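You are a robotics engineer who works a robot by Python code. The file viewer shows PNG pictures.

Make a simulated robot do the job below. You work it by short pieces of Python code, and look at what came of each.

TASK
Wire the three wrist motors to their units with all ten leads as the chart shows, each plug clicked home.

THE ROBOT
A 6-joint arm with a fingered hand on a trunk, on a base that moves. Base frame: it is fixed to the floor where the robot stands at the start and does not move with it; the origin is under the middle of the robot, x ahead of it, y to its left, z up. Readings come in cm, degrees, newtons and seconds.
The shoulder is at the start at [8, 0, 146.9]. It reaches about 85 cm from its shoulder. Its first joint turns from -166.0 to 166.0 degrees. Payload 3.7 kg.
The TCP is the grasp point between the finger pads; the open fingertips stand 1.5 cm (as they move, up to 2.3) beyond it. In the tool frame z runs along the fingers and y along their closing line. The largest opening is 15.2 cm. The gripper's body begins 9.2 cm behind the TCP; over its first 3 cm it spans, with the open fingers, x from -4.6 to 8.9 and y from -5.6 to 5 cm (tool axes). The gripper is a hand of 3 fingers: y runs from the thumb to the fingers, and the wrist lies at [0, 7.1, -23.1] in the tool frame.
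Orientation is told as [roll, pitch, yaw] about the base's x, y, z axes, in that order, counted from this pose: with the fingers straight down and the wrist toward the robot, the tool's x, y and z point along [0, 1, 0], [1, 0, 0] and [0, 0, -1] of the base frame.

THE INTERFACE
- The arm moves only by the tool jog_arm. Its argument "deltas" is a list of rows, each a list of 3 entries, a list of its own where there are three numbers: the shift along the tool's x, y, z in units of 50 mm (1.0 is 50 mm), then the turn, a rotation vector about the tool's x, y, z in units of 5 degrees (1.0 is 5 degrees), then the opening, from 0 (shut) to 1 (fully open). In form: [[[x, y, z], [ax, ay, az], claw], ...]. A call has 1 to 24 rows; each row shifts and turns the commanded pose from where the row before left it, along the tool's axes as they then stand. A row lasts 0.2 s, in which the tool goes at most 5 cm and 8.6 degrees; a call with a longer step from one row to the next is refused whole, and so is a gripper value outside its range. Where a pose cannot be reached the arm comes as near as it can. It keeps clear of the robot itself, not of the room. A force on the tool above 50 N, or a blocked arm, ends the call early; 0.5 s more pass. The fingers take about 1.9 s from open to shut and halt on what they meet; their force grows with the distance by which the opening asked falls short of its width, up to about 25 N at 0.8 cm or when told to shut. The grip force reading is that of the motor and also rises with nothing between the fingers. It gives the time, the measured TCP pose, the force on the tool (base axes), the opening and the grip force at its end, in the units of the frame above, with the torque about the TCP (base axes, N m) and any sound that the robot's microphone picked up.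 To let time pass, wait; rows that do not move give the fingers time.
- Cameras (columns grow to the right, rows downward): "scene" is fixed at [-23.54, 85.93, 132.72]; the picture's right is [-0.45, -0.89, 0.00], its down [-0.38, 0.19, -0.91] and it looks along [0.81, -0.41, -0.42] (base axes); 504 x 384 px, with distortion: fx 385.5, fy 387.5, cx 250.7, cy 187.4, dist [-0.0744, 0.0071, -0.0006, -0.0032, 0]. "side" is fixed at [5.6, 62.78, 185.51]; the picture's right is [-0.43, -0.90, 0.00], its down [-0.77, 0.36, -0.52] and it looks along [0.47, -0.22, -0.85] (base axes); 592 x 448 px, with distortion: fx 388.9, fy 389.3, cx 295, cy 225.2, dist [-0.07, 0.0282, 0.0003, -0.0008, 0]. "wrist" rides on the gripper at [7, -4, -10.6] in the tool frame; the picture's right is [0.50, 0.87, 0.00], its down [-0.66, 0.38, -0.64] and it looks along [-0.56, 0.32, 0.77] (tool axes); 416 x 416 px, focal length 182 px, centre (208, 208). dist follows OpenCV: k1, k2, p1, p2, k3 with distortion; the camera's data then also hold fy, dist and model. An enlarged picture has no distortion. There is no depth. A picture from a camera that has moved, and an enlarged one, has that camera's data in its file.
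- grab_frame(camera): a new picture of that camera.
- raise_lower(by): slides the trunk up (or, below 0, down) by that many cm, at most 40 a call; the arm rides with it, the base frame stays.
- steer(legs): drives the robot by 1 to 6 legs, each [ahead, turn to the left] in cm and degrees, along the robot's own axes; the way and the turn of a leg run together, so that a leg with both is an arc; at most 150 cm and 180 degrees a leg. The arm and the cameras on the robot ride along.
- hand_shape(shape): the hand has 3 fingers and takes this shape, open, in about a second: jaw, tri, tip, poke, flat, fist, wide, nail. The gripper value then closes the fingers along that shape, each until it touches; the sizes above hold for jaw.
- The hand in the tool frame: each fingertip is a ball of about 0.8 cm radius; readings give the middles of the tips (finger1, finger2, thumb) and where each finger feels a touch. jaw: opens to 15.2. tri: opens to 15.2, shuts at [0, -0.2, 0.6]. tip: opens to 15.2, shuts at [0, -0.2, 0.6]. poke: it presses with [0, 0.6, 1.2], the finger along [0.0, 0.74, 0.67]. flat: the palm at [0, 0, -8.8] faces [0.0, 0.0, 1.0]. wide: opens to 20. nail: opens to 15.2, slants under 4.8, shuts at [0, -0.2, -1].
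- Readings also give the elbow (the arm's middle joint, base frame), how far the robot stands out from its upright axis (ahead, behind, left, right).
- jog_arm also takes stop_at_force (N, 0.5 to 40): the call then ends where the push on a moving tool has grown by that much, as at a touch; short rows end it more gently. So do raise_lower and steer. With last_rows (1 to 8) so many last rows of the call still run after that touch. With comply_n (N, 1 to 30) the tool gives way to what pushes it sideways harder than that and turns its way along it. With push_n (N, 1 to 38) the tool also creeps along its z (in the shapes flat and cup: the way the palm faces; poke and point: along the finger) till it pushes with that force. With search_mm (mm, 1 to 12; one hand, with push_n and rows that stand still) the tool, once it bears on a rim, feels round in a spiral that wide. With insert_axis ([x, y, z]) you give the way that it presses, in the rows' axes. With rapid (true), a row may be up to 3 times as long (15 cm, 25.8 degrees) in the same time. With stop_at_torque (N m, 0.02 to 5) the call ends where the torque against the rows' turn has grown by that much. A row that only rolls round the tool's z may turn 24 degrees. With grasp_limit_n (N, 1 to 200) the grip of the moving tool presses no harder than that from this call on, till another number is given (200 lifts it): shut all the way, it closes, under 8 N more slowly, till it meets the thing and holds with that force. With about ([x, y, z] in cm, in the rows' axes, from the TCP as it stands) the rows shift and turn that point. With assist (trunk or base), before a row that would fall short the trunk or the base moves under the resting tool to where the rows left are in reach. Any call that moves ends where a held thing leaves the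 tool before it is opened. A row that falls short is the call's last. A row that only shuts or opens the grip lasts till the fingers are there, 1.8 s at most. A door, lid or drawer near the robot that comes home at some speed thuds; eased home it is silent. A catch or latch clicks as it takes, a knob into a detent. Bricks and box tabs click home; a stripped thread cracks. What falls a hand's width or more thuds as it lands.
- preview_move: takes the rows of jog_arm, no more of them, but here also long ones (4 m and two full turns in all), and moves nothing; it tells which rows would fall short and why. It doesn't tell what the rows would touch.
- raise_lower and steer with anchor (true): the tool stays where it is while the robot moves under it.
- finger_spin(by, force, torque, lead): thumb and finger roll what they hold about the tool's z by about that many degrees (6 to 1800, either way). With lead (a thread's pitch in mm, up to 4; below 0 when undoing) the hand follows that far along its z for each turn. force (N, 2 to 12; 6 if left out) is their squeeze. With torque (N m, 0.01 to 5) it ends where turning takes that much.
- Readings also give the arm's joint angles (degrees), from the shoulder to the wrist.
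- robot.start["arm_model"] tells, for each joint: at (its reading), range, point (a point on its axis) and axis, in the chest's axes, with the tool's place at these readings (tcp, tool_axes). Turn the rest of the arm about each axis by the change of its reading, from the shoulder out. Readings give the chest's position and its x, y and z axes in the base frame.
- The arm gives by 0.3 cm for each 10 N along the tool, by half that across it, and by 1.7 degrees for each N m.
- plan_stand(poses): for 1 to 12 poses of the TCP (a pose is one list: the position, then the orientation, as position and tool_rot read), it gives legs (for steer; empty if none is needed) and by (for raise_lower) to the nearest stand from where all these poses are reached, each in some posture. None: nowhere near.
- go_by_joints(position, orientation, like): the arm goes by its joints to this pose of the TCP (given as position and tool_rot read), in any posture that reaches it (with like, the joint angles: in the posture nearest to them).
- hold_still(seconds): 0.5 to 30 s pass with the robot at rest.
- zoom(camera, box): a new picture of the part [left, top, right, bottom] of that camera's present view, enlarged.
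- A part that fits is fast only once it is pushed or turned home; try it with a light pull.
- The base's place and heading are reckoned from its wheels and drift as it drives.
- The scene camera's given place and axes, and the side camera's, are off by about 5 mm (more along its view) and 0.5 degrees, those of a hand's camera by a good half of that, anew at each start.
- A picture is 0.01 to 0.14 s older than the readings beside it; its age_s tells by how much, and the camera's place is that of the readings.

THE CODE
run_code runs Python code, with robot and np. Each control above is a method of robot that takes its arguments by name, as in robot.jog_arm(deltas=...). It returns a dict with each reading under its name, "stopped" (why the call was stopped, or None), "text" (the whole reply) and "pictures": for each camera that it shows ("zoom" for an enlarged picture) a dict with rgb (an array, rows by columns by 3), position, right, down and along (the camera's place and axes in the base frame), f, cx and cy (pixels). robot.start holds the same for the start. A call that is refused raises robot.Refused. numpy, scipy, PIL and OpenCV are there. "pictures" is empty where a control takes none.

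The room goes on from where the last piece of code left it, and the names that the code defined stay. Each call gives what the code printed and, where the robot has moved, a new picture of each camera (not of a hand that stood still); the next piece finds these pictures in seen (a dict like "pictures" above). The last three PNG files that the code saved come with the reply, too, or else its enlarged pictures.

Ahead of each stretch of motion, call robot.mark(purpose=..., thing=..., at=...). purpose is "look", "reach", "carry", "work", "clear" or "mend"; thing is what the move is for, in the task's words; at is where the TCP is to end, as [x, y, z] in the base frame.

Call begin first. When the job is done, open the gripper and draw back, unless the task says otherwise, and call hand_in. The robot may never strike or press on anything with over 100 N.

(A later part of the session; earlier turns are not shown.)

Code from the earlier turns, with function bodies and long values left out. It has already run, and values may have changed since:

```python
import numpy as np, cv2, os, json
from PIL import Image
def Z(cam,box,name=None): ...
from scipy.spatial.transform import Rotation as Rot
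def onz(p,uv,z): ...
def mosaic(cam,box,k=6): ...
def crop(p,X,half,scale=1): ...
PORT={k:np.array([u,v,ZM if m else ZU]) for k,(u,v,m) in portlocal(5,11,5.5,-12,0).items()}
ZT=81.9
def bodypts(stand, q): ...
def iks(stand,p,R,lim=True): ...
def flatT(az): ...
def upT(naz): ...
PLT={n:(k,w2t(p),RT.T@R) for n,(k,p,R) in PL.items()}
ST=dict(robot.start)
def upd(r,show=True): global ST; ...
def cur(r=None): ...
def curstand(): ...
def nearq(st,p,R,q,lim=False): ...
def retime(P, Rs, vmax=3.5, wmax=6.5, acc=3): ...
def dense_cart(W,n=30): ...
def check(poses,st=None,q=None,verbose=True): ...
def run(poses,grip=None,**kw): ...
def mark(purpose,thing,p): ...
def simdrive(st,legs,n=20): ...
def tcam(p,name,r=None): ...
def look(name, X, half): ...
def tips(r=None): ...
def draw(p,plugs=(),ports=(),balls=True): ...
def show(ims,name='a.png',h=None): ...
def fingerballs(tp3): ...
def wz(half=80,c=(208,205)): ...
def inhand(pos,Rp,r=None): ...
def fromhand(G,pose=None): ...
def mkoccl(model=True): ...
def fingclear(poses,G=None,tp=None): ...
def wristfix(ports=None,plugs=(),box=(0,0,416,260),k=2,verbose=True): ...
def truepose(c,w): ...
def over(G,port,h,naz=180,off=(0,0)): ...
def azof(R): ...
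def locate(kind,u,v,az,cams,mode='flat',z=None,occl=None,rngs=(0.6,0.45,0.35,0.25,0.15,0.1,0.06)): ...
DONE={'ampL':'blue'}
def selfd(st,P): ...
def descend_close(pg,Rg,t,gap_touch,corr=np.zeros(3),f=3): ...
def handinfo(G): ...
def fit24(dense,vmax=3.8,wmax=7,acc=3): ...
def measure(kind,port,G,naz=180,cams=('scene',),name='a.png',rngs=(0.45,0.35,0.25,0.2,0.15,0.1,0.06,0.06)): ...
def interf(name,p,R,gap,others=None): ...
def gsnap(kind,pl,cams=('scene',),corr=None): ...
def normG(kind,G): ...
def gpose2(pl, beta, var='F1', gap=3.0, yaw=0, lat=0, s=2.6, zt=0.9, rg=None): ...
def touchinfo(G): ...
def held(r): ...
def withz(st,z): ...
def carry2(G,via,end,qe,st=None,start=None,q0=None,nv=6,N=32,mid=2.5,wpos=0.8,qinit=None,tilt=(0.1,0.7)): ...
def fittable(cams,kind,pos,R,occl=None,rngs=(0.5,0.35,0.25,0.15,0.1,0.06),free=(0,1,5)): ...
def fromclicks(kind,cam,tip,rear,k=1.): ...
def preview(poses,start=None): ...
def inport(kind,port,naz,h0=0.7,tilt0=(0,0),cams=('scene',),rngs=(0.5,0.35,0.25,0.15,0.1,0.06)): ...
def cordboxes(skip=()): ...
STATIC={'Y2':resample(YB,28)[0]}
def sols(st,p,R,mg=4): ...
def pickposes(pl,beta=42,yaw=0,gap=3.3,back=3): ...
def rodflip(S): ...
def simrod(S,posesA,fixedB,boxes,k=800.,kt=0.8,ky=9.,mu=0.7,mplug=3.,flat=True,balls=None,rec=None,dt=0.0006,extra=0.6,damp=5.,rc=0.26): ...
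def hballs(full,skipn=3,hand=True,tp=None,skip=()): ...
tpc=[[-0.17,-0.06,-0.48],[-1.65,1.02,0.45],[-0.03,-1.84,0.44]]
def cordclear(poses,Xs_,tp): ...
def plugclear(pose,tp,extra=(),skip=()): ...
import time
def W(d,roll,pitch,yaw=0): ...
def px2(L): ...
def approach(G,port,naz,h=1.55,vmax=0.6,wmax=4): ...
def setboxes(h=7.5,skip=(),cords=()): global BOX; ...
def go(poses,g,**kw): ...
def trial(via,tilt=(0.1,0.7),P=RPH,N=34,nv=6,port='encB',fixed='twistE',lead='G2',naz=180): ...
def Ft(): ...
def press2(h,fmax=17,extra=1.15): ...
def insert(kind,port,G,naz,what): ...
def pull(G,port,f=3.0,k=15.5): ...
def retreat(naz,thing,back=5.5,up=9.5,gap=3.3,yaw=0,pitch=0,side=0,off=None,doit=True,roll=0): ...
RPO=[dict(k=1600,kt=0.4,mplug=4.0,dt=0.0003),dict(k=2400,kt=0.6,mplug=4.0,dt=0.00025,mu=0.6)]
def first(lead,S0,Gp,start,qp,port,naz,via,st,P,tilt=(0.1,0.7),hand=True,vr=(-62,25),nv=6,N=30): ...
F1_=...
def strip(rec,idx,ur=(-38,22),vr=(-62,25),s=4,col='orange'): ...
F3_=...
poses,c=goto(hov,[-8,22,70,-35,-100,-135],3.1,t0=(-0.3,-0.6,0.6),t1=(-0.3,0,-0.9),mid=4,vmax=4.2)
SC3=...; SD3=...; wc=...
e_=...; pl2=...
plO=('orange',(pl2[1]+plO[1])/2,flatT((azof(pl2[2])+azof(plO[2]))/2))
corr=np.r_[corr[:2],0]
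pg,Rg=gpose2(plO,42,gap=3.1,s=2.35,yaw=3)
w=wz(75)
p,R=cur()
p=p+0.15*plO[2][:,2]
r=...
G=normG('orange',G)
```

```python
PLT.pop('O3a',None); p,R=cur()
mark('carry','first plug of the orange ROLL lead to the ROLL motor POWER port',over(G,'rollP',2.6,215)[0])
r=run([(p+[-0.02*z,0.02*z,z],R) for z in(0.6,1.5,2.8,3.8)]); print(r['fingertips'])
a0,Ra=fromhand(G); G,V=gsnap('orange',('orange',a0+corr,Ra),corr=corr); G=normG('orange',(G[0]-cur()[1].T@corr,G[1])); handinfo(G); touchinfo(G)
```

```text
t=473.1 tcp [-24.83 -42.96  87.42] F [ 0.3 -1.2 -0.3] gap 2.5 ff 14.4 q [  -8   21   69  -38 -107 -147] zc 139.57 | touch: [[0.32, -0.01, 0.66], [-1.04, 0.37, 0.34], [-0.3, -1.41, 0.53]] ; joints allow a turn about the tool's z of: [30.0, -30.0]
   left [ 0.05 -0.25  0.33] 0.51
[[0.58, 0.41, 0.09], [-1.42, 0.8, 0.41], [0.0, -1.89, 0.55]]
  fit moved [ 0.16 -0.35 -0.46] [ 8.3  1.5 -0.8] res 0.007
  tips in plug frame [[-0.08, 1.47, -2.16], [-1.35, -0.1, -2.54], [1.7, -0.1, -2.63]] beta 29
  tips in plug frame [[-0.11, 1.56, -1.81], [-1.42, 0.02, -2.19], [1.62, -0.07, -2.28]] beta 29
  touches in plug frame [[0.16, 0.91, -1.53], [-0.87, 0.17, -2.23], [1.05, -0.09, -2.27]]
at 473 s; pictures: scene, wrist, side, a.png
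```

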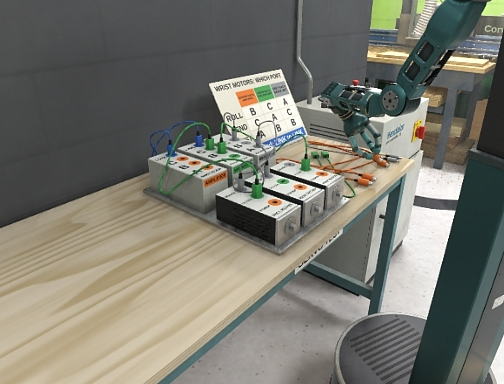

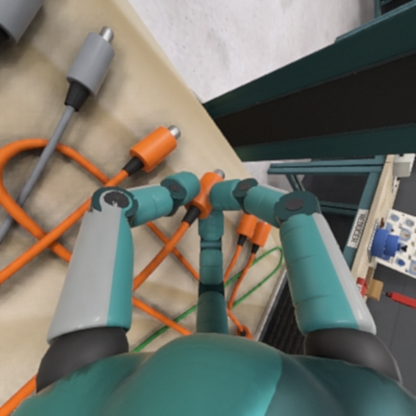

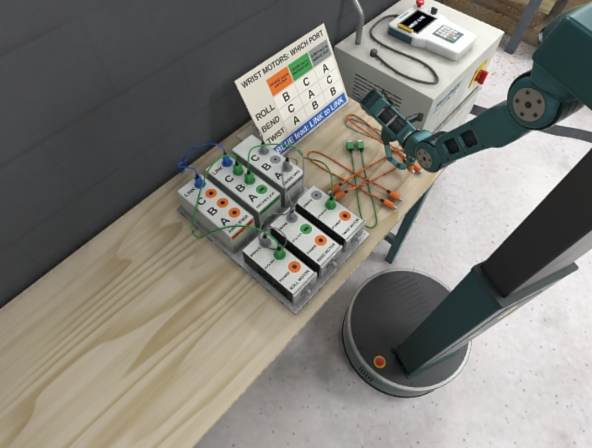

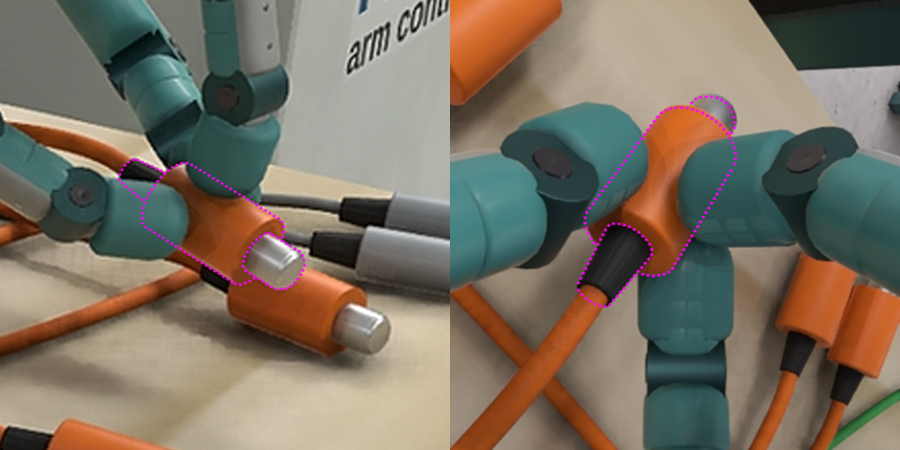

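```python
st=curstand()
for naz in(200,215,230): print(naz,[q.round().tolist() for q in sols(st,*over(G,'rollP',2.6,naz))],plugclear(over(G,'rollP',0,naz),np.array(ST['fingertips'])))
naz=220; end=over(G,'rollP',2.7,naz); qe=[q for q in sols(st,*end) if q[4]<0][0]
setboxes(cords=list(STATIC)); Dn=carry2(G,[(-29.5,-37,94),(-31,-18,101),(-29.5,1,100.5),(-24.5,10,96)],end,qe,nv=6,N=30,tilt=(0.15,0.85)); setboxes()
full=fit24(Dn); c=check(full); print([fromhand(G,x)[0].round().astype(int).tolist() for x in full[::2]]); print(c['Q'][::3].round().astype(int).tolist())
print('cords',min(cordclear(full,list(STATIC.values()),tpc)),'self',min((selfd(st,bodypts(st,q)[0])-bodypts(st,q)[1]).min().round(1) for q in c['Q']),fingclear(full)); preview(full)
```

```text
200 [[-100.0, 22.0, 84.0, -63.0, -106.0, -73.0]] 3.0
215 [[-98.0, 15.0, 95.0, -60.0, -94.0, -84.0]] 2.6
230 [[-95.0, 9.0, 103.0, -53.0, -81.0, -96.0]] 2.2
  rows 24 margins [52. 54.  6. 91.  5.  8.] hand 7.7 arm 9.8 maxdq 11 end [-97.  13.  98. -58. -90. -88.]
[[-27, -42, 86], [-27, -42, 88], [-29, -40, 91], [-29, -37, 94], [-30, -34, 96], [-30, -29, 98], [-30, -24, 100], [-31, -17, 101], [-31, -8, 102], [-29, 1, 100], [-26, 9, 97], [-23, 11, 93]]
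[[-10, 20, 71, -40, -107, -148], [-25, 10, 90, -53, -107, -156], [-45, -2, 112, -64, -108, -162], [-69, -9, 127, -68, -109, -164], [-93, -12, 138, -70, -110, -164], [-111, -6, 139, -73, -107, -155], [-109, 6, 124, -69, -99, -131], [-99, 13, 103, -60, -90, -99]]
cords 2.7 self 3.3 2.11
   preview: every row is in reach
at 473 s; pictures: scene, wrist, side
```

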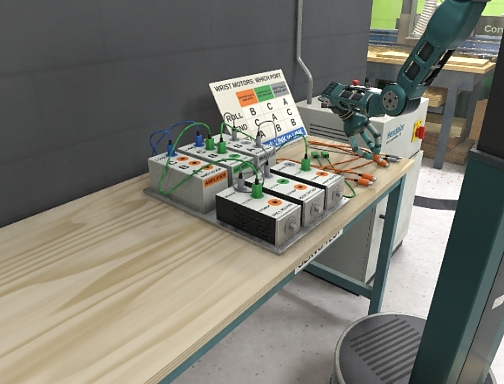

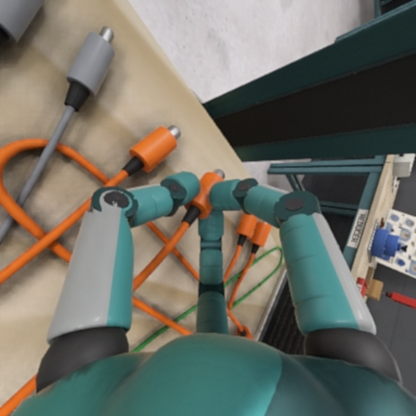

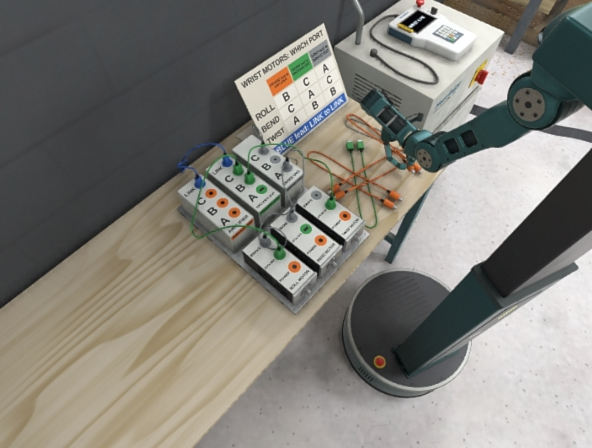

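```python
D1=(Dn[0][:70],Dn[1][:70]); D2=(Dn[0][69:],Dn[1][69:]); f1=retime(*D1,vmax=3.5,wmax=7,acc=2.5); f2=retime(*D2,vmax=3.5,wmax=7,acc=2.5); print(len(f1),len(f2),fromhand(G,f1[-1])[0].round())
r=run(f1,grip=1.1/15.2)
SD3=tcam(mosaic('side',[285,105,440,250],k=3),'side'); SC3=tcam(mosaic('scene',[255,100,400,215],k=3),'scene'); show([SD3['rgb'],SC3['rgb']],h=650)
```

```text
20 10 [-31. -11. 102.]
t=477.6 tcp [-32.11 -10.05 103.67] F [ 0.2 -0.3 -0.7] gap 2.53 ff 19.5 q [-112   -5  139  -72 -106 -152] zc 139.57 | touch: [[0.29, -0.01, 0.72], [-1.14, 0.44, 0.3], [-0.29, -1.27, 0.45]] ; joints allow a turn about the tool's z of: [20.0, -20.0]
   left [-0.    0.26  0.02] 0.28
at 478 s; pictures: scene, wrist, side, a.png
```

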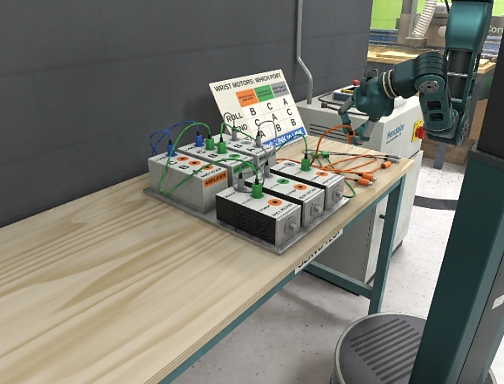

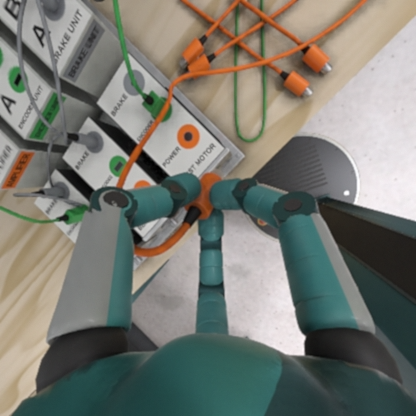

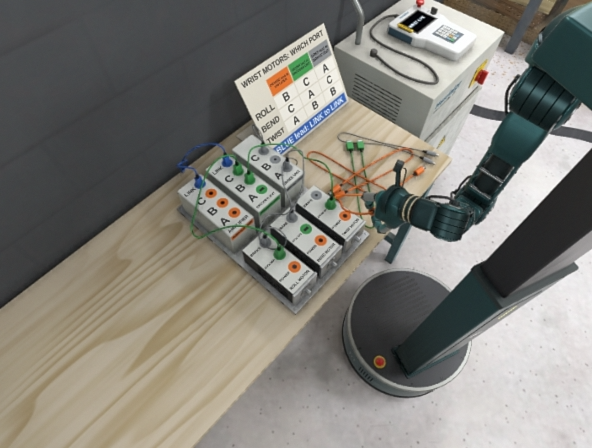

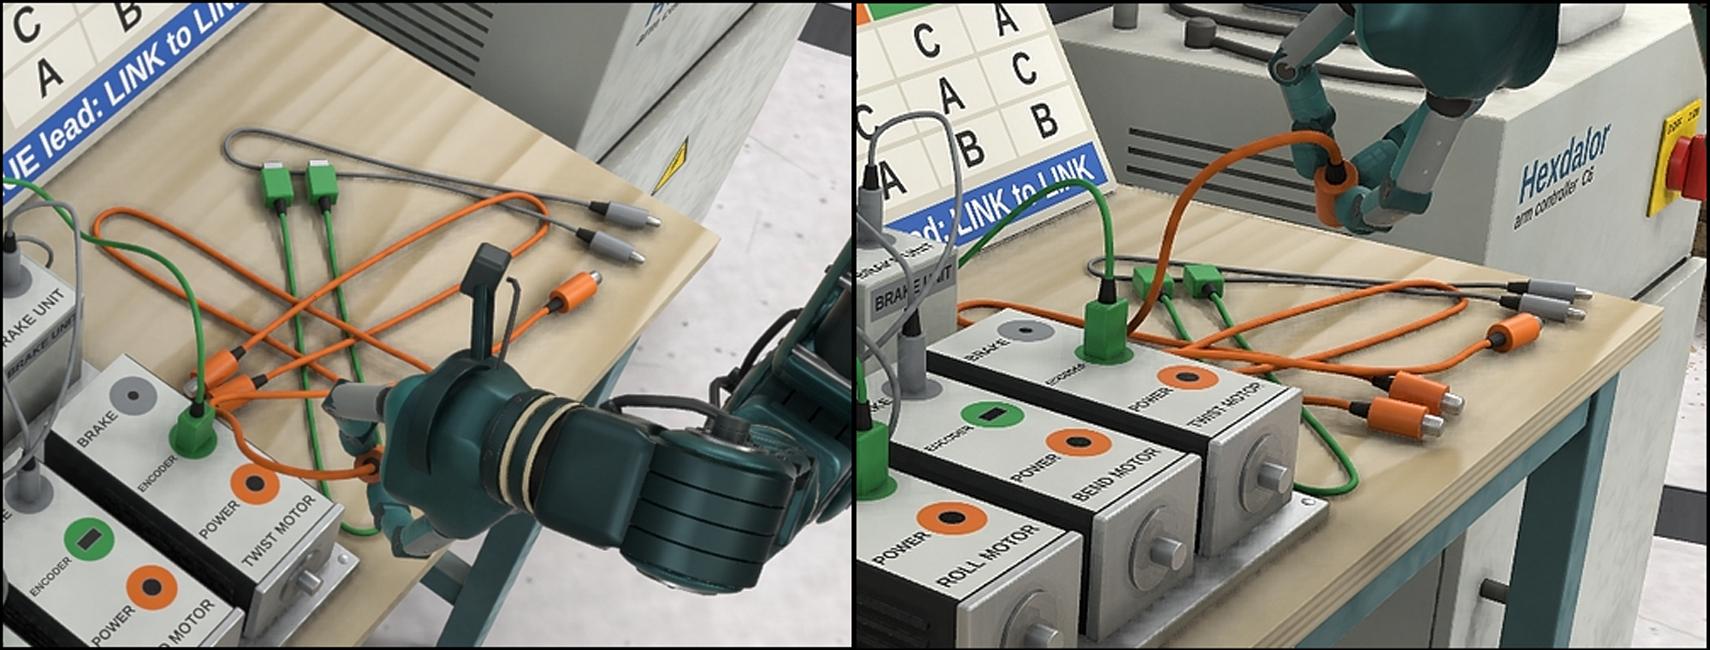

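```python
r=run(f2)
if held(r):
    G,V=measure('orange','rollP',G,naz); G=normG('orange',G); handinfo(G); touchinfo(G)
```

```text
t=480.1 tcp [-23.55  10.36  94.79] F [-0.1  0.   0.1] gap 2.55 ff 20.1 q [-97  13  98 -58 -90 -88] zc 139.57 | touch: [[0.18, 0.08, 0.5], [-1.12, 0.43, 0.3], [-0.27, -1.36, 0.37]] ; joints allow a turn about the tool's z of: [40.0, -70.0]
   left [-0.23  0.04  0.02] 0.24
cam fix [ 0.3   0.17 -0.26  0.73 -0.21 -0.04] res 0.007 n 152
  fit moved [-0.23  0.25 -0.1 ] [ 0.1  0.6 20.4] res 0.007
  true-reading [ 0.34  0.27 -0.12] plug-port [0.25 0.27 2.68] tilt/yaw [  0.6  -0.7 -20.5]
  tips in plug frame [[0.22, 1.81, -1.79], [-1.18, 0.31, -2.4], [1.71, 0.31, -2.33]] beta 28
  touches in plug frame [[0.24, 1.11, -1.72], [-0.72, 0.33, -2.29], [1.25, 0.21, -2.4]]
at 480 s; pictures: scene, wrist, side, a.png
```

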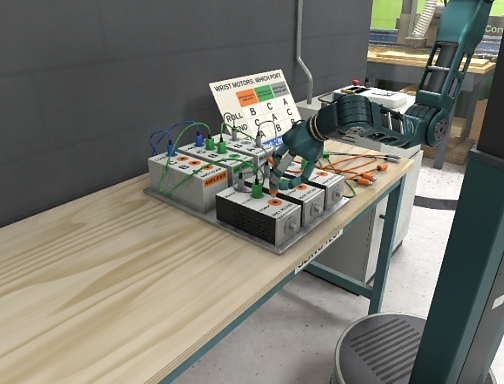

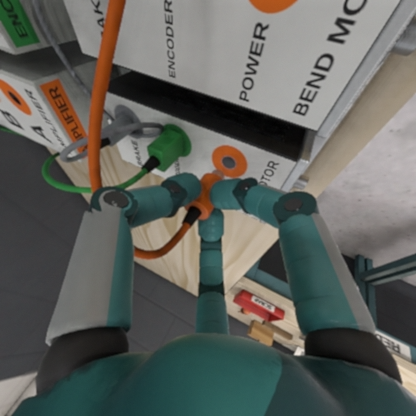

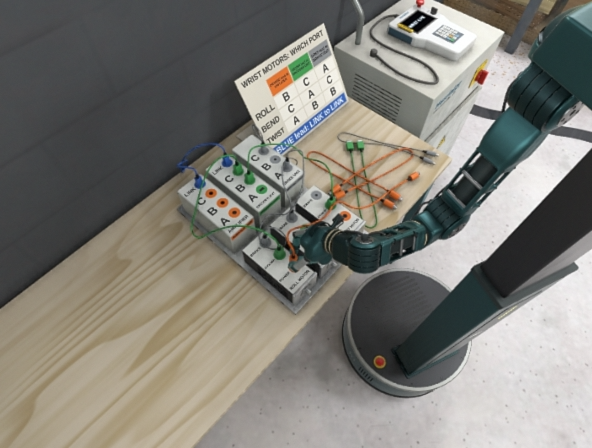

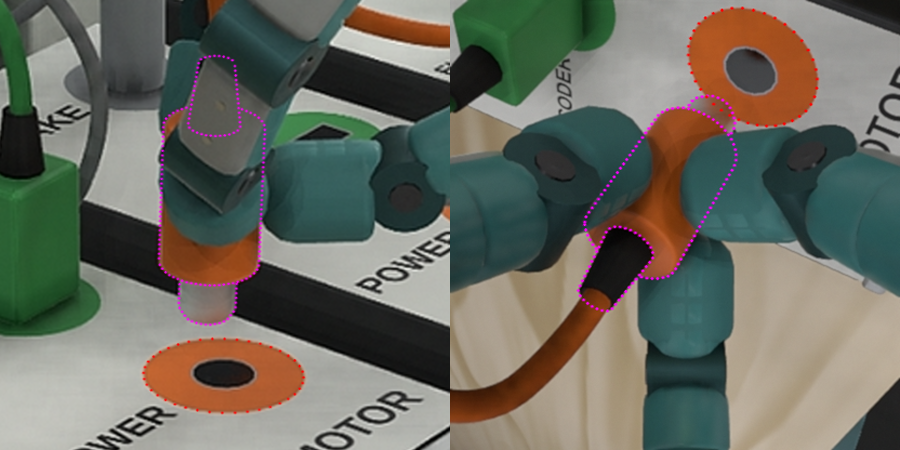

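```python
mark('carry','first plug of the orange ROLL lead into the ROLL motor POWER port',over(G,'rollP',0,naz)[0])
if approach(G,'rollP',naz):
    mark('work','press the orange plug at the ROLL motor POWER port home',over(G,'rollP',0,naz)[0])
    hs=[1.4,1.2,1.05,0.9,0.75,0.6,0.45]
    r=run([over(G,'rollP',h,naz) for h in hs],grip=0.,stop_at_force=3.5,grasp_limit_n=200); d=fromhand(G)[0]-PORT['rollP']; print(d.round(2))
    pos,Rp,dc_=inport('orange','rollP',naz,max(0,d[2]),rngs=(0.3,0.25,0.15,0.1,0.06)); G2_=normG('orange',inhand(pos,Rp)); handinfo(G2_); touchinfo(G2_)
```

```text
rows 3 margins [ 67.  78.  49. 106.  26.  84.] hand 6.1 arm 16.6 maxdq 3 end [-97.  12.  94. -58. -87. -84.]
t=481.0 tcp [-23.92  10.07  93.79] F [ 0.1 -0.4 -1.3] gap 2.56 ff 19.6 q [-97  12  97 -58 -89 -87] zc 139.57 | touch: [[0.21, -0.01, 0.56], [-1.21, 0.42, 0.21], [-0.29, -1.26, 0.45]] ; joints allow a turn about the tool's z of: [40.0, -70.0]
   left [ 0.15  0.04 -0.11] 0.46
t=482.9 tcp [-23.76  10.21  92.89] F [-0.8 -1.4 -1.2] gap 2.56 ff 25.3 q [-97  12  96 -57 -88 -86] zc 139.56 | touch: [[0.31, -0.02, 0.92], [-1.23, 0.42, 0.32], [-0.29, -1.3, 0.41]] ; joints allow a turn about the tool's z of: [40.0, -70.0] ; stopped in row 7: the force on the tool changed by as much as was asked; the commanded pose now lies on the row's line, as far along as the tool got
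   left [-0.01 -0.11 -0.31] 0.35
[-0.    0.11  0.76]
cam fix [ 0.18  0.2  -0.27  0.49 -0.13  0.06] res 0.006 n 162
  h 0.81 tilt [-0.9  0.6] off [-0.01 -0.04] top leans [0.01 0.02] res 0.007 true-reading [ 0.19  0.27 -0.18]
  tips in plug frame [[0.14, 1.74, -1.71], [-1.26, 0.26, -2.36], [1.62, 0.25, -2.25]] beta 29
  touches in plug frame [[0.33, 0.9, -1.25], [-0.85, 0.19, -2.27], [1.11, 0.14, -2.29]]
at 483 s; pictures: scene, wrist, side, a.png
```

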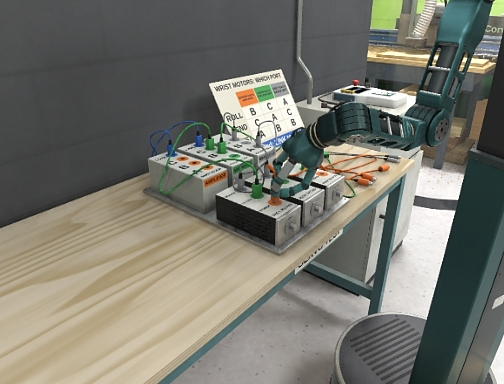

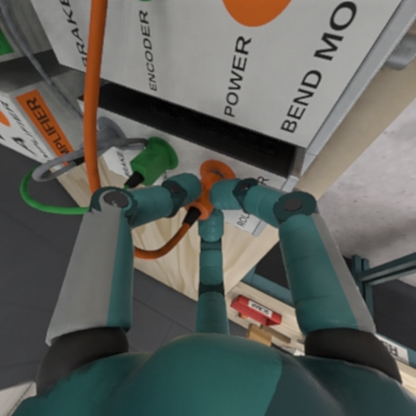

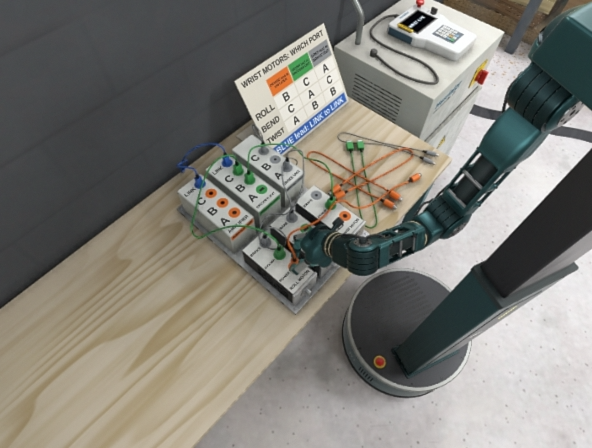

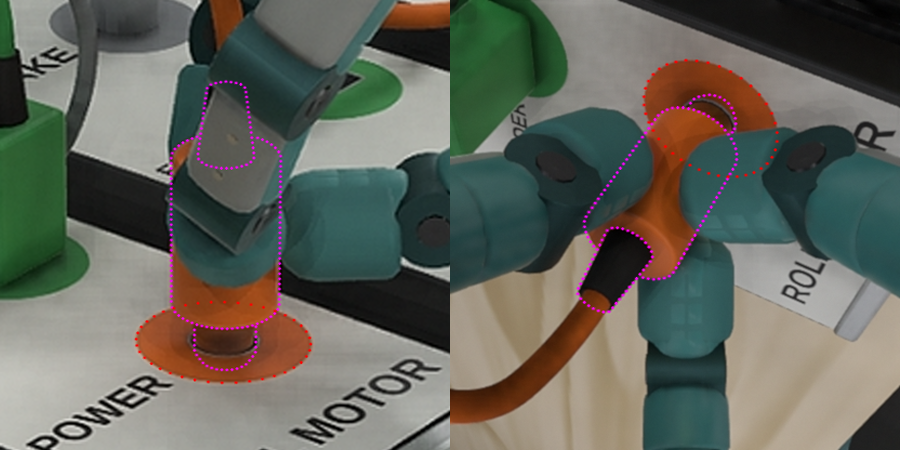

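```python
ok=press2(0.81); print(ok,(fromhand(G2_)[0]-PORT['rollP']).round(2))
pos,Rp,dc_=inport('orange','rollP',naz,0.05 if ok else 0.4,rngs=(0.3,0.25,0.15,0.1,0.06)); G3_=normG('orange',inhand(pos,Rp)); handinfo(G3_); touchinfo(G3_)
```

```text
t=485.9 tcp [-23.81  10.14  92.07] F [-1.4 -0.4  3. ] gap 2.59 ff 25.0 q [-97  12  94 -58 -87 -84] zc 139.6 | touch: [[0.42, -0.02, 0.88], [-1.19, 0.41, 0.29], [-0.28, -1.36, 0.32]] ; joints allow a turn about the tool's z of: [50.0, -70.0] ; heard: snap ; stopped in row 11: the force on the tool changed by as much as was asked; the commanded pose now lies on the row's line, as far along as the tool got
   left [ 0.05 -0.01 -1.14] 0.61
True [-0.03 -0.08  0.  ]
cam fix [ 0.34  0.23 -0.11  0.1  -0.11 -0.1 ] res 0.005 n 140
  h -0.02 tilt [-0.8  0.5] off [-0.01 -0.03] top leans [0.01 0.01] res 0.006 true-reading [ 0.37  0.24 -0.08]
  tips in plug frame [[0.17, 1.8, -1.71], [-1.23, 0.33, -2.37], [1.65, 0.31, -2.27]] beta 29
  touches in plug frame [[0.4, 1.06, -1.25], [-0.8, 0.29, -2.3], [1.19, 0.23, -2.39]]
at 486 s; pictures: scene, wrist, side, a.png
```

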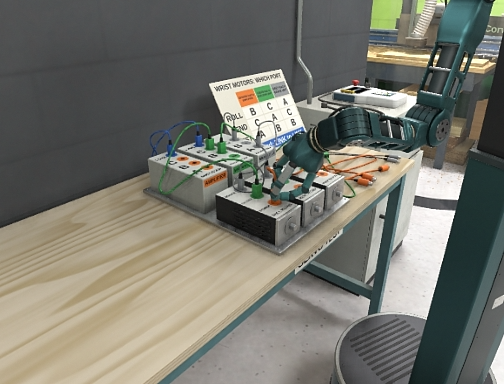

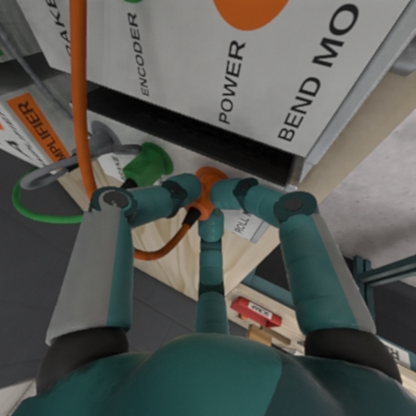

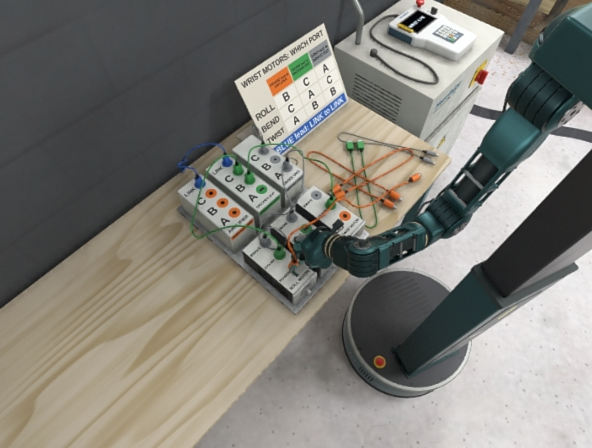

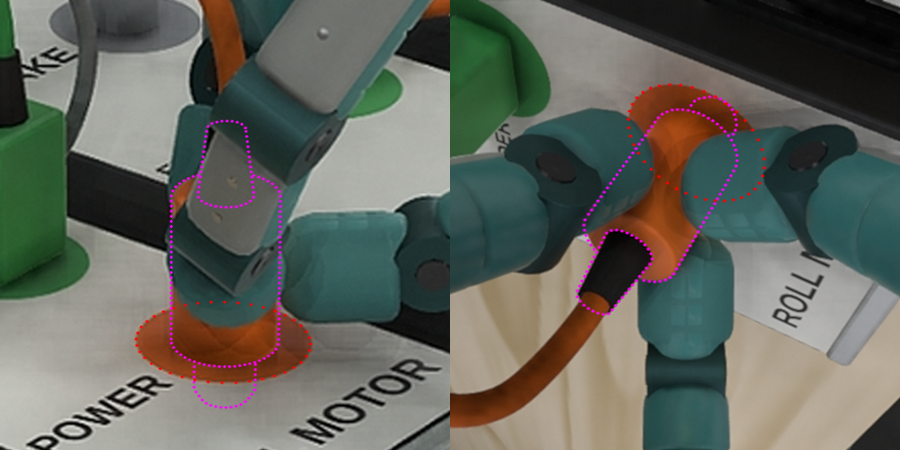

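```python
mark('work','light pull on the orange plug at the ROLL motor POWER port',cur()[0]+[0,0,0.2]); r=pull(G,'rollP')
DONE['rollP']='orange'
SD3=tcam(mosaic('side',[265,140,440,290],k=4),'side'); SC3=tcam(mosaic('scene',[245,130,400,220],k=4),'scene'); Image.fromarray(SD3['rgb']).save('a.png'); Image.fromarray(SC3['rgb']).save('b.png')
Pp,Rr=cur(); print((fingerballs(ST['fingertips'])[[0,6,11,12,18,23,24,30,35],:3]@Rr.T+Pp).round(1),'cam',(Pp+Rr@np.array([7,-4,-10.6])).round(1))
```

```text
t=486.8 tcp [-23.81  10.13  92.12] F [-0.9 -0.5 -4.6] gap 2.61 ff 25.3 q [-97  12  94 -57 -87 -84] zc 139.66 | touch: [[0.4, -0.07, 0.74], [-1.24, 0.39, 0.27], [-0.36, -1.3, 0.37]] ; joints allow a turn about the tool's z of: [50.0, -70.0]
   left [-0.01  0.01  0.34] 0.75
   pull 4.6 N, hand rose 0.05 of 0.39
[[-24.5   9.5  91.7]
 [-28.    6.9  93.2]
 [-30.3   5.3  98.6]
 [-24.1  11.9  92.5]
 [-26.   13.6  96.1]
 [-28.3  11.7 101.4]
 [-22.    9.4  92.4]
 [-21.3   7.4  96.5]
 [-23.8   6.  101.7]] cam [-26.3  -0.4  99.9]
at 487 s; pictures: scene, wrist, side, a.png, b.png
```

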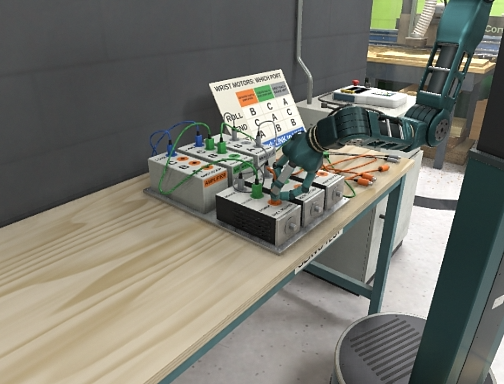

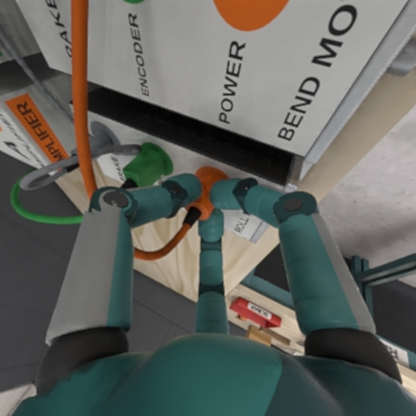

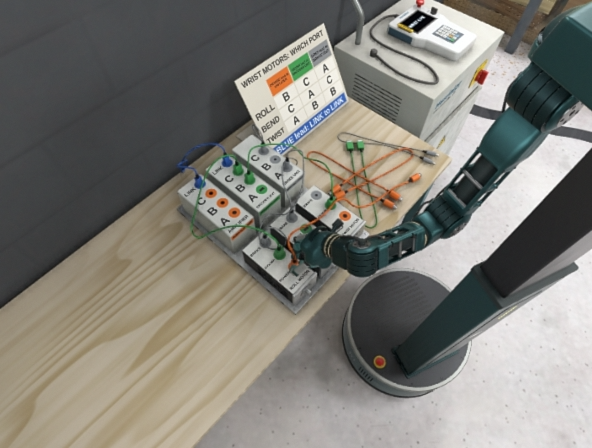

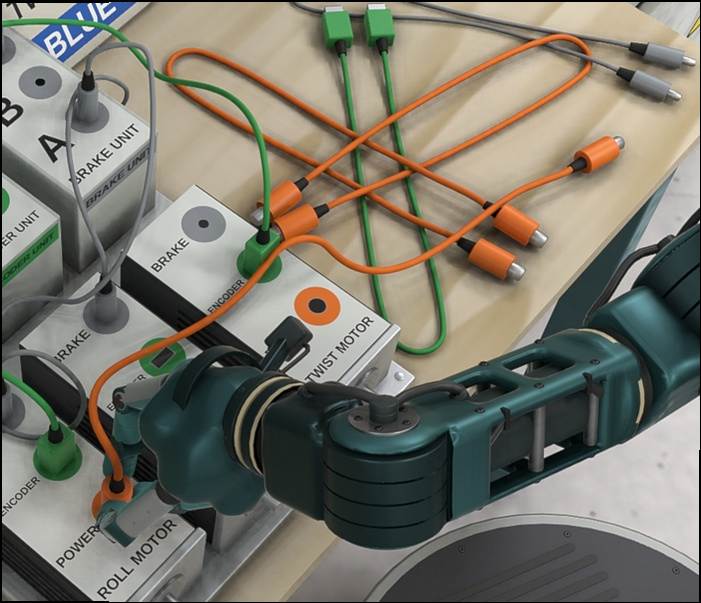

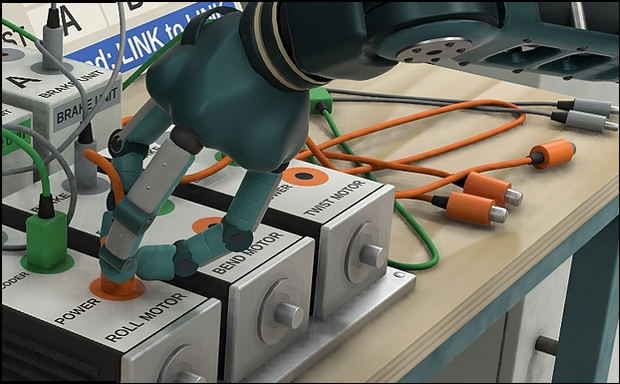

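```python
SD4=tcam(mosaic('side',[385,150,440,200],k=6),'side'); SC4=tcam(mosaic('scene',[355,145,405,185],k=6),'scene')
pl=fromclicks('orange',SD3,(623,140),(571,170)); print(pl[1].round(1),azof(pl[2]))
pl2,ov=locate('orange',pl[1][0],pl[1][1],azof(pl[2]),[SD4,SC4],mode='free'); show(ov,h=350); PLT['O3b']=pl2
plf=('orange',np.array([pl2[1][0],pl2[1][1],82.95]),flatT(azof(pl2[2])))
st=curstand()
for z in(139.6,143.6,147):
    for b in (42,47):
        pg,Rg=gpose2(plf,b,gap=3.1,s=2.4); S_=iks(withz(st,z),pg,Rg)
        print(z,b,[(q.round().tolist(),(selfd(st,bodypts(withz(st,z),q)[0])-bodypts(withz(st,z),q)[1]).min().round(1)) for q in S_][:2],interf('O3b',pg,Rg,3.1))
```

```text
[-29.4 -44.4  82.9] -104.70907392596126
orange [-29.3  -44.23  82.88] az -104.8 pitch -2.7 roll -8.9 res 0.007
139.6 42 [([-29.0, -18.0, 107.0, -35.0, -65.0, 163.0], np.float64(1.0))] {'O3b': [0.19, 0.82]}
139.6 47 [([-24.0, -19.0, 111.0, -28.0, -63.0, 158.0], np.float64(0.1))] {'O3b': [0.18, 0.82]}
143.6 42 [([-29.0, -17.0, 97.0, -38.0, -59.0, 169.0], np.float64(1.8)), ([151.0, -65.0, 97.0, 35.0, -65.0, -50.0], np.float64(7.5))] {'O3b': [0.19, 0.82]}
143.6 47 [([-24.0, -18.0, 101.0, -31.0, -56.0, 163.0], np.float64(0.8))] {'O3b': [0.18, 0.82]}
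147 42 [([-29.0, -15.0, 88.0, 139.0, 53.0, -5.0], np.float64(2.8)), ([151.0, -60.0, 88.0, 37.0, -61.0, -52.0], np.float64(7.5))] {'O3b': [0.19, 0.82]}
147 47 [([-24.0, -16.0, 92.0, -33.0, -50.0, 168.0], np.float64(1.8)), ([-24.0, -16.0, 92.0, 147.0, 50.0, -12.0], np.float64(1.8))] {'O3b': [0.18, 0.82]}
at 487 s; pictures: a.png
```

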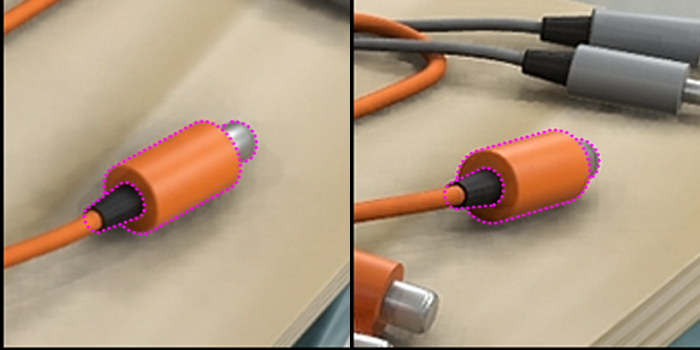

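```python
def selfmin(st,q): P,r=bodypts(st,q); return round(float((selfd(st,P)-r).min()),1)
for z in(143.6,147):
    for b in (36,40,44):
        s=''
        for yw in(0,-6,-12,-18,-24):
            o_=[]
            for P_ in pickposes(plf,beta=b,yaw=yw)[::2]:
                q=nearq(withz(st,z),*P_,np.array([-40,-5,80,-45,-65,-165.])); o_.append(q)
            s+=' | %s %d'%(o_[0].round().astype(int).tolist(),o_[1][5])
        print(z,b,s)
print(ST['trunk travel'] if 'trunk travel' in ST else '')
```

```text
143.6 36  | [-34, -15, 92, -45, -62, -185] -188 | [-34, -12, 90, -46, -66, -181] -184 | [-33, -9, 87, -46, -70, -178] -181 | [-31, -6, 84, -46, -73, -175] -177 | [-30, -3, 81, -46, -76, -171] -174
143.6 40  | [-31, -16, 96, -40, -60, -189] -191 | [-31, -13, 94, -41, -64, -184] -187 | [-30, -11, 91, -42, -68, -180] -183 | [-29, -8, 89, -43, -71, -177] -179 | [-28, -5, 86, -43, -74, -173] -176
143.6 44  | [-27, -17, 99, -35, -58, -193] -195 | [-27, -15, 97, -37, -62, -188] -190 | [-27, -12, 95, -38, -66, -183] -186 | [-26, -10, 93, -39, -69, -179] -181 | [-25, -7, 90, -40, -72, -175] -177
147 36  | [-34, -12, 82, -48, -57, -178] -182 | [-34, -9, 80, -48, -61, -175] -178 | [-33, -7, 77, -48, -65, -171] -175 | [-31, -4, 74, -48, -68, -168] -172 | [-30, -1, 71, -48, -71, -165] -168
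147 40  | [-31, -14, 86, -44, -54, -183] -186 | [-31, -11, 84, -44, -58, -178] -181 | [-30, -9, 81, -45, -62, -174] -178 | [-29, -6, 79, -45, -66, -171] -174 | [-28, -3, 76, -45, -69, -167] -170
147 44  | [-27, -16, 90, -38, -52, -188] -191 | [-27, -13, 88, -40, -56, -182] -185 | [-27, -10, 85, -41, -60, -178] -181 | [-26, -8, 83, -41, -63, -173] -176 | [-25, -5, 81, -42, -67, -169] -172
at 487 s; pictures: none, as the robot has not moved
```

```python
S5=tcam(Z('side',[340,200,480,340]),'side'); Image.fromarray(S5['rgb']).save('a.png'); print(S5['rgb'].shape)
for legs_ in([[5,0]],[[8,0]],[[6,-10]],[[8,-10]],[[4,-15]]):
    s=simdrive(st,legs_)[-1]; print(legs_,np.round(s[:3],1))
    for z in(143.6,147):
        o_=''
        for b,yw in((38,0),(38,-8),(42,0),(42,-8)):
            q=[nearq(withz(s,z),*P_,np.array([-40,-5,80,-45,-65,-165.])) for P_ in pickposes(plf,beta=b,yaw=yw)[::2]]; o_+=' | %s %d s%.0f'%(q[0].round().astype(int).tolist(),q[1][5],selfmin(withz(s,z),q[0]))
        print('  ',z,o_)
```

```text
(450, 592, 3)
[[5, 0]] [-52.2 -26.8 -23.7]
   143.6  | [-43, -22, 98, -45, -67, -177] -180 s1 | [-41, -18, 96, -45, -71, -174] -176 s2 | [-39, -24, 102, -41, -63, -181] -183 s-1 | [-37, -20, 100, -41, -68, -176] -179 s1
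   147  | [-43, -19, 89, -47, -61, -171] -174 s2 | [-41, -16, 86, -47, -66, -168] -171 s3 | [-39, -21, 92, -44, -58, -175] -178 s0 | [-37, -18, 90, -44, -63, -171] -174 s2
[[8, 0]] [-49.5 -28.  -23.7]
   143.6  | [-52, -25, 100, -45, -72, -170] -172 s0 | [-48, -22, 98, -45, -76, -168] -170 s1 | [-47, -27, 104, -42, -67, -173] -175 s-1 | [-44, -24, 102, -42, -72, -170] -172 s0
   147  | [-52, -22, 91, -47, -67, -164] -167 s1 | [-48, -19, 89, -46, -70, -162] -165 s2 | [-47, -25, 94, -45, -62, -167] -170 s0 | [-44, -21, 93, -44, -67, -165] -167 s1
[[6, -10]] [-51.6 -27.6 -33.7]
   143.6  | [-60, -21, 98, -45, -72, -172] -175 s3 | [-57, -17, 95, -45, -76, -170] -172 s4 | [-56, -22, 101, -42, -68, -175] -177 s2 | [-54, -19, 99, -42, -73, -171] -174 s3
   147  | [-60, -18, 88, -47, -67, -167] -170 s4 | [-57, -15, 85, -46, -71, -164] -167 s5 | [-56, -20, 92, -44, -63, -170] -172 s3 | [-54, -17, 90, -44, -67, -166] -169 s4
[[8, -10]] [-49.8 -28.6 -33.7]
   143.6  | [-66, -22, 99, -45, -76, -167] -170 s4 | [-62, -19, 96, -44, -79, -165] -168 s4 | [-63, -24, 102, -42, -72, -170] -172 s2 | [-59, -21, 100, -42, -76, -167] -169 s3
   147  | [-66, -20, 89, -47, -71, -162] -165 s4 | [-62, -17, 87, -46, -74, -160] -163 s4 | [-63, -22, 93, -44, -67, -164] -167 s3 | [-59, -19, 91, -44, -71, -162] -164 s4
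[[4, -15]] [-53.4 -26.8 -38.7]
   143.6  | [-61, -17, 95, -45, -70, -176] -179 s4 | [-59, -14, 93, -45, -74, -172] -175 s5 | [-58, -19, 99, -41, -67, -179] -181 s3 | [-56, -16, 97, -42, -72, -174] -177 s4
   147  | [-61, -15, 86, -47, -65, -170] -173 s5 | [-59, -12, 83, -46, -69, -167] -170 s6 | [-58, -17, 90, -43, -61, -173] -176 s4 | [-56, -14, 87, -43, -66, -169] -172 s5
at 487 s; pictures: a.png
```

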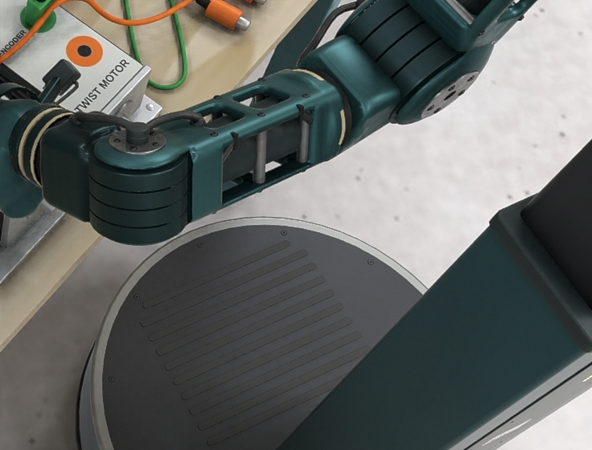

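```python
t0=time.time()
print('leg foot',onz(tcam(seen['side'],'side'),np.array([390.,261.]),0.))
Gs=normG('orange',G); Gs=(Gs[0]-cur()[1].T@np.array([0.34,0.25,-0.1]),Gs[1]); handinfo(Gs)
# state with the twin where it really lies, for two twist histories
def settle2(S,pl,port,nazB,P,skip=(),spin=0):
    X=S['X']; t=(X[0]-X[3])/np.linalg.norm(X[0]-X[3]); n=S['N'][0]-t*(S['N'][0]@t); n/=np.linalg.norm(n); R0=np.stack([np.cross(n,t),n,t],1)
    t2=pl[1][:,2]; ax=np.cross(t,t2); R1=Rot.from_rotvec(ax/np.linalg.norm(ax)*np.arccos(t@t2)).as_matrix()@R0
    PA=retime(*dense_cart([(X[0]+0.1*t,R0),(pl[0],R1)]),vmax=2,wmax=15,acc=1)
    o=simrod(S,[(X[0]+0.1*t,R0)]+PA,(PORT[port],upT(nazB)),cordboxes([port]),balls=hballs(None,hand=False,skip=skip),extra=0.4,flat=False,**P)
    # re-label the material frames so that the twin's n points up
    n1=o['N'][0]; roll=np.degrees(np.arctan2(np.cross(n1,[0,0,1.])@t2,n1[2])); return o,R1,roll
SS=[settle2(rodflip(x),(plf[1],plf[2]),'rollP',220,P) for x,P in zip(F1_[1][:1]+F3_[1][1:],RPO)]
for o_,R1,roll in SS: print(roll,o_['X'][::4].round().astype(int).tolist())
print(time.time()-t0)
```

```text
leg foot [-30.58353832 -56.84985765   0.        ]
  tips in plug frame [[0.25, 1.39, -1.69], [-1.15, -0.11, -2.31], [1.73, -0.11, -2.23]] beta 28
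74.09457502031232 [[-29, -44, 83], [-28, -38, 83], [-26, -33, 83], [-25, -27, 83], [-23, -21, 83], [-20, -16, 85], [-16, -14, 89], [-19, -11, 92], [-21, -6, 94], [-22, 0, 97], [-23, 5, 98], [-23, 10, 96], [-23, 11, 90]]
53.725881003462 [[-29, -44, 83], [-28, -38, 83], [-26, -33, 83], [-25, -27, 84], [-22, -22, 86], [-19, -17, 87], [-14, -14, 90], [-17, -10, 93], [-19, -5, 96], [-21, 0, 98], [-22, 6, 99], [-23, 11, 96], [-23, 11, 90]]
5.8017799854278564
at 487 s; pictures: none, as the robot has not moved
```

```python
t0=time.time()
stp=withz(curstand(),139.6); pg,Rg=gpose2(plf,42,gap=3.1,s=2.4); qp=nearq(stp,pg,Rg,np.array([-29,-18,107,-35,-65,163.]))
def secondo(via,port,naz,tilt,fixed='rollP',nazB=220,nv=8,N=40,st=None,sims=(0,1),start=None,q0=None,G_=None):
    G_=G_ or Gs; st=st or stp; e1=over(G_,port,2.7,naz); qe=[q for q in sols(st,*e1) if q[4]<0][0]; setboxes(cords=list(STATIC))
    Dn=carry2(G_,via,e1,qe,st=st,start=start or (pg+[0,0,1],Rg),q0=qp if q0 is None else q0,nv=nv,N=N,tilt=tilt); setboxes()
    full=fit24(Dn); c=check(full,st=st,q=qp if q0 is None else q0); print('  ',[fromhand(G_,x)[0].round().astype(int).tolist() for x in full[::2]]); print('  ',c['Q'][::4].round().astype(int).tolist())
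    print('   cords',min(cordclear(full,list(STATIC.values()),tpc)),'self',min(selfmin(st,q) for q in c['Q']))
    fl=full+[over(G_,port,h,naz) for h in(1.5,0.7,0,0,0)]; out=[]
    for i in sims:
        S_,R1,roll=SS[i]; Gm=(G_[0],G_[1]@(plf[2].T@R1)); rec=[]
        PA=[fromhand(Gm,x) for x in fl]; PA=[(S_['X'][0]+0.1*R1[:,2],R1)]+PA
        o=simrod(S_,PA,(PORT[fixed],upT(nazB)),cordboxes([fixed,port]),balls=hballs([fl[0]]+fl,tp=tpc),flat=False,rec=rec,**RPO[i]); print('  ',o['X'][::4].round().astype(int).tolist()); out.append((o,rec))
    return Dn,full,out
R2_=secondo([(-28,-41,90),(-24,-28,104),(-20,-5,116),(-17,20,117),(-11,32,112),(0,24,107),(4.5,14,102)],'ampB',222,(0.1,0.9)); print(time.time()-t0)
rec=R2_[2][0][1]; strip(rec,np.linspace(6,len(rec)-1,12).astype(int),vr=(-50,40))
```

```text
rows 64 margins [67. 38. 15. 88.  4. 10.] hand 2.6 arm 10.1 maxdq 11 end [-65.  43.  53. -46. -55. -98.]
   [[-30, -44, 85], [-28, -42, 89], [-27, -40, 91], [-26, -39, 93], [-26, -37, 95], [-26, -35, 98], [-25, -33, 100], [-24, -31, 102], [-23, -28, 104], [-22, -24, 106], [-19, -20, 108], [-17, -15, 111], [-16, -12, 114], [-16, -9, 116], [-17, -6, 116], [-18, -3, 116], [-19, -1, 116], [-20, 3, 116], [-20, 10, 118], [-17, 18, 119], [-15, 22, 118], [-13, 26, 116], [-13, 28, 115], [-13, 29, 114], [-13, 29, 113], [-8, 27, 111], [-1, 24, 108], [2, 21, 106], [4, 18, 104], [5, 14, 102], [5, 12, 99], [5, 11, 96]]
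   [[-30, -16, 110, -35, -73, 162], [-49, -19, 117, -39, -81, 147], [-67, -24, 123, -43, -90, 129], [-83, -26, 126, -47, -102, 107], [-95, -27, 130, -54, -111, 81], [-93, -28, 132, -63, -97, 48], [-78, -28, 132, -71, -66, 20], [-64, -26, 132, -75, -35, -3], [-55, -23, 131, -75, -9, -27], [-66, -9, 125, -62, -1, -63], [-80, 13, 110, -49, -38, -64], [-86, 29, 97, -42, -71, -54], [-89, 45, 81, -37, -101, -42], [-76, 42, 72, -37, -78, -51], [-65, 31, 74, -41, -42, -71], [-64, 32, 71, -45, -47, -91]]
   cords 3.0 self 1.5
   [[5, 11, 93], [5, 11, 99], [6, 8, 104], [5, 3, 105], [3, 1, 100], [2, 4, 95], [3, 9, 93], [-1, 9, 97], [-7, 9, 99], [-13, 9, 100], [-19, 10, 100], [-23, 11, 96], [-23, 11, 90]]
   [[5, 11, 93], [5, 11, 99], [6, 8, 104], [6, 3, 105], [4, -1, 101], [2, 1, 96], [1, 6, 93], [-2, 7, 97], [-8, 7, 100], [-13, 8, 102], [-19, 10, 100], [-23, 11, 96], [-23, 11, 90]]
136.0599160194397
at 487 s; pictures: a.png
```

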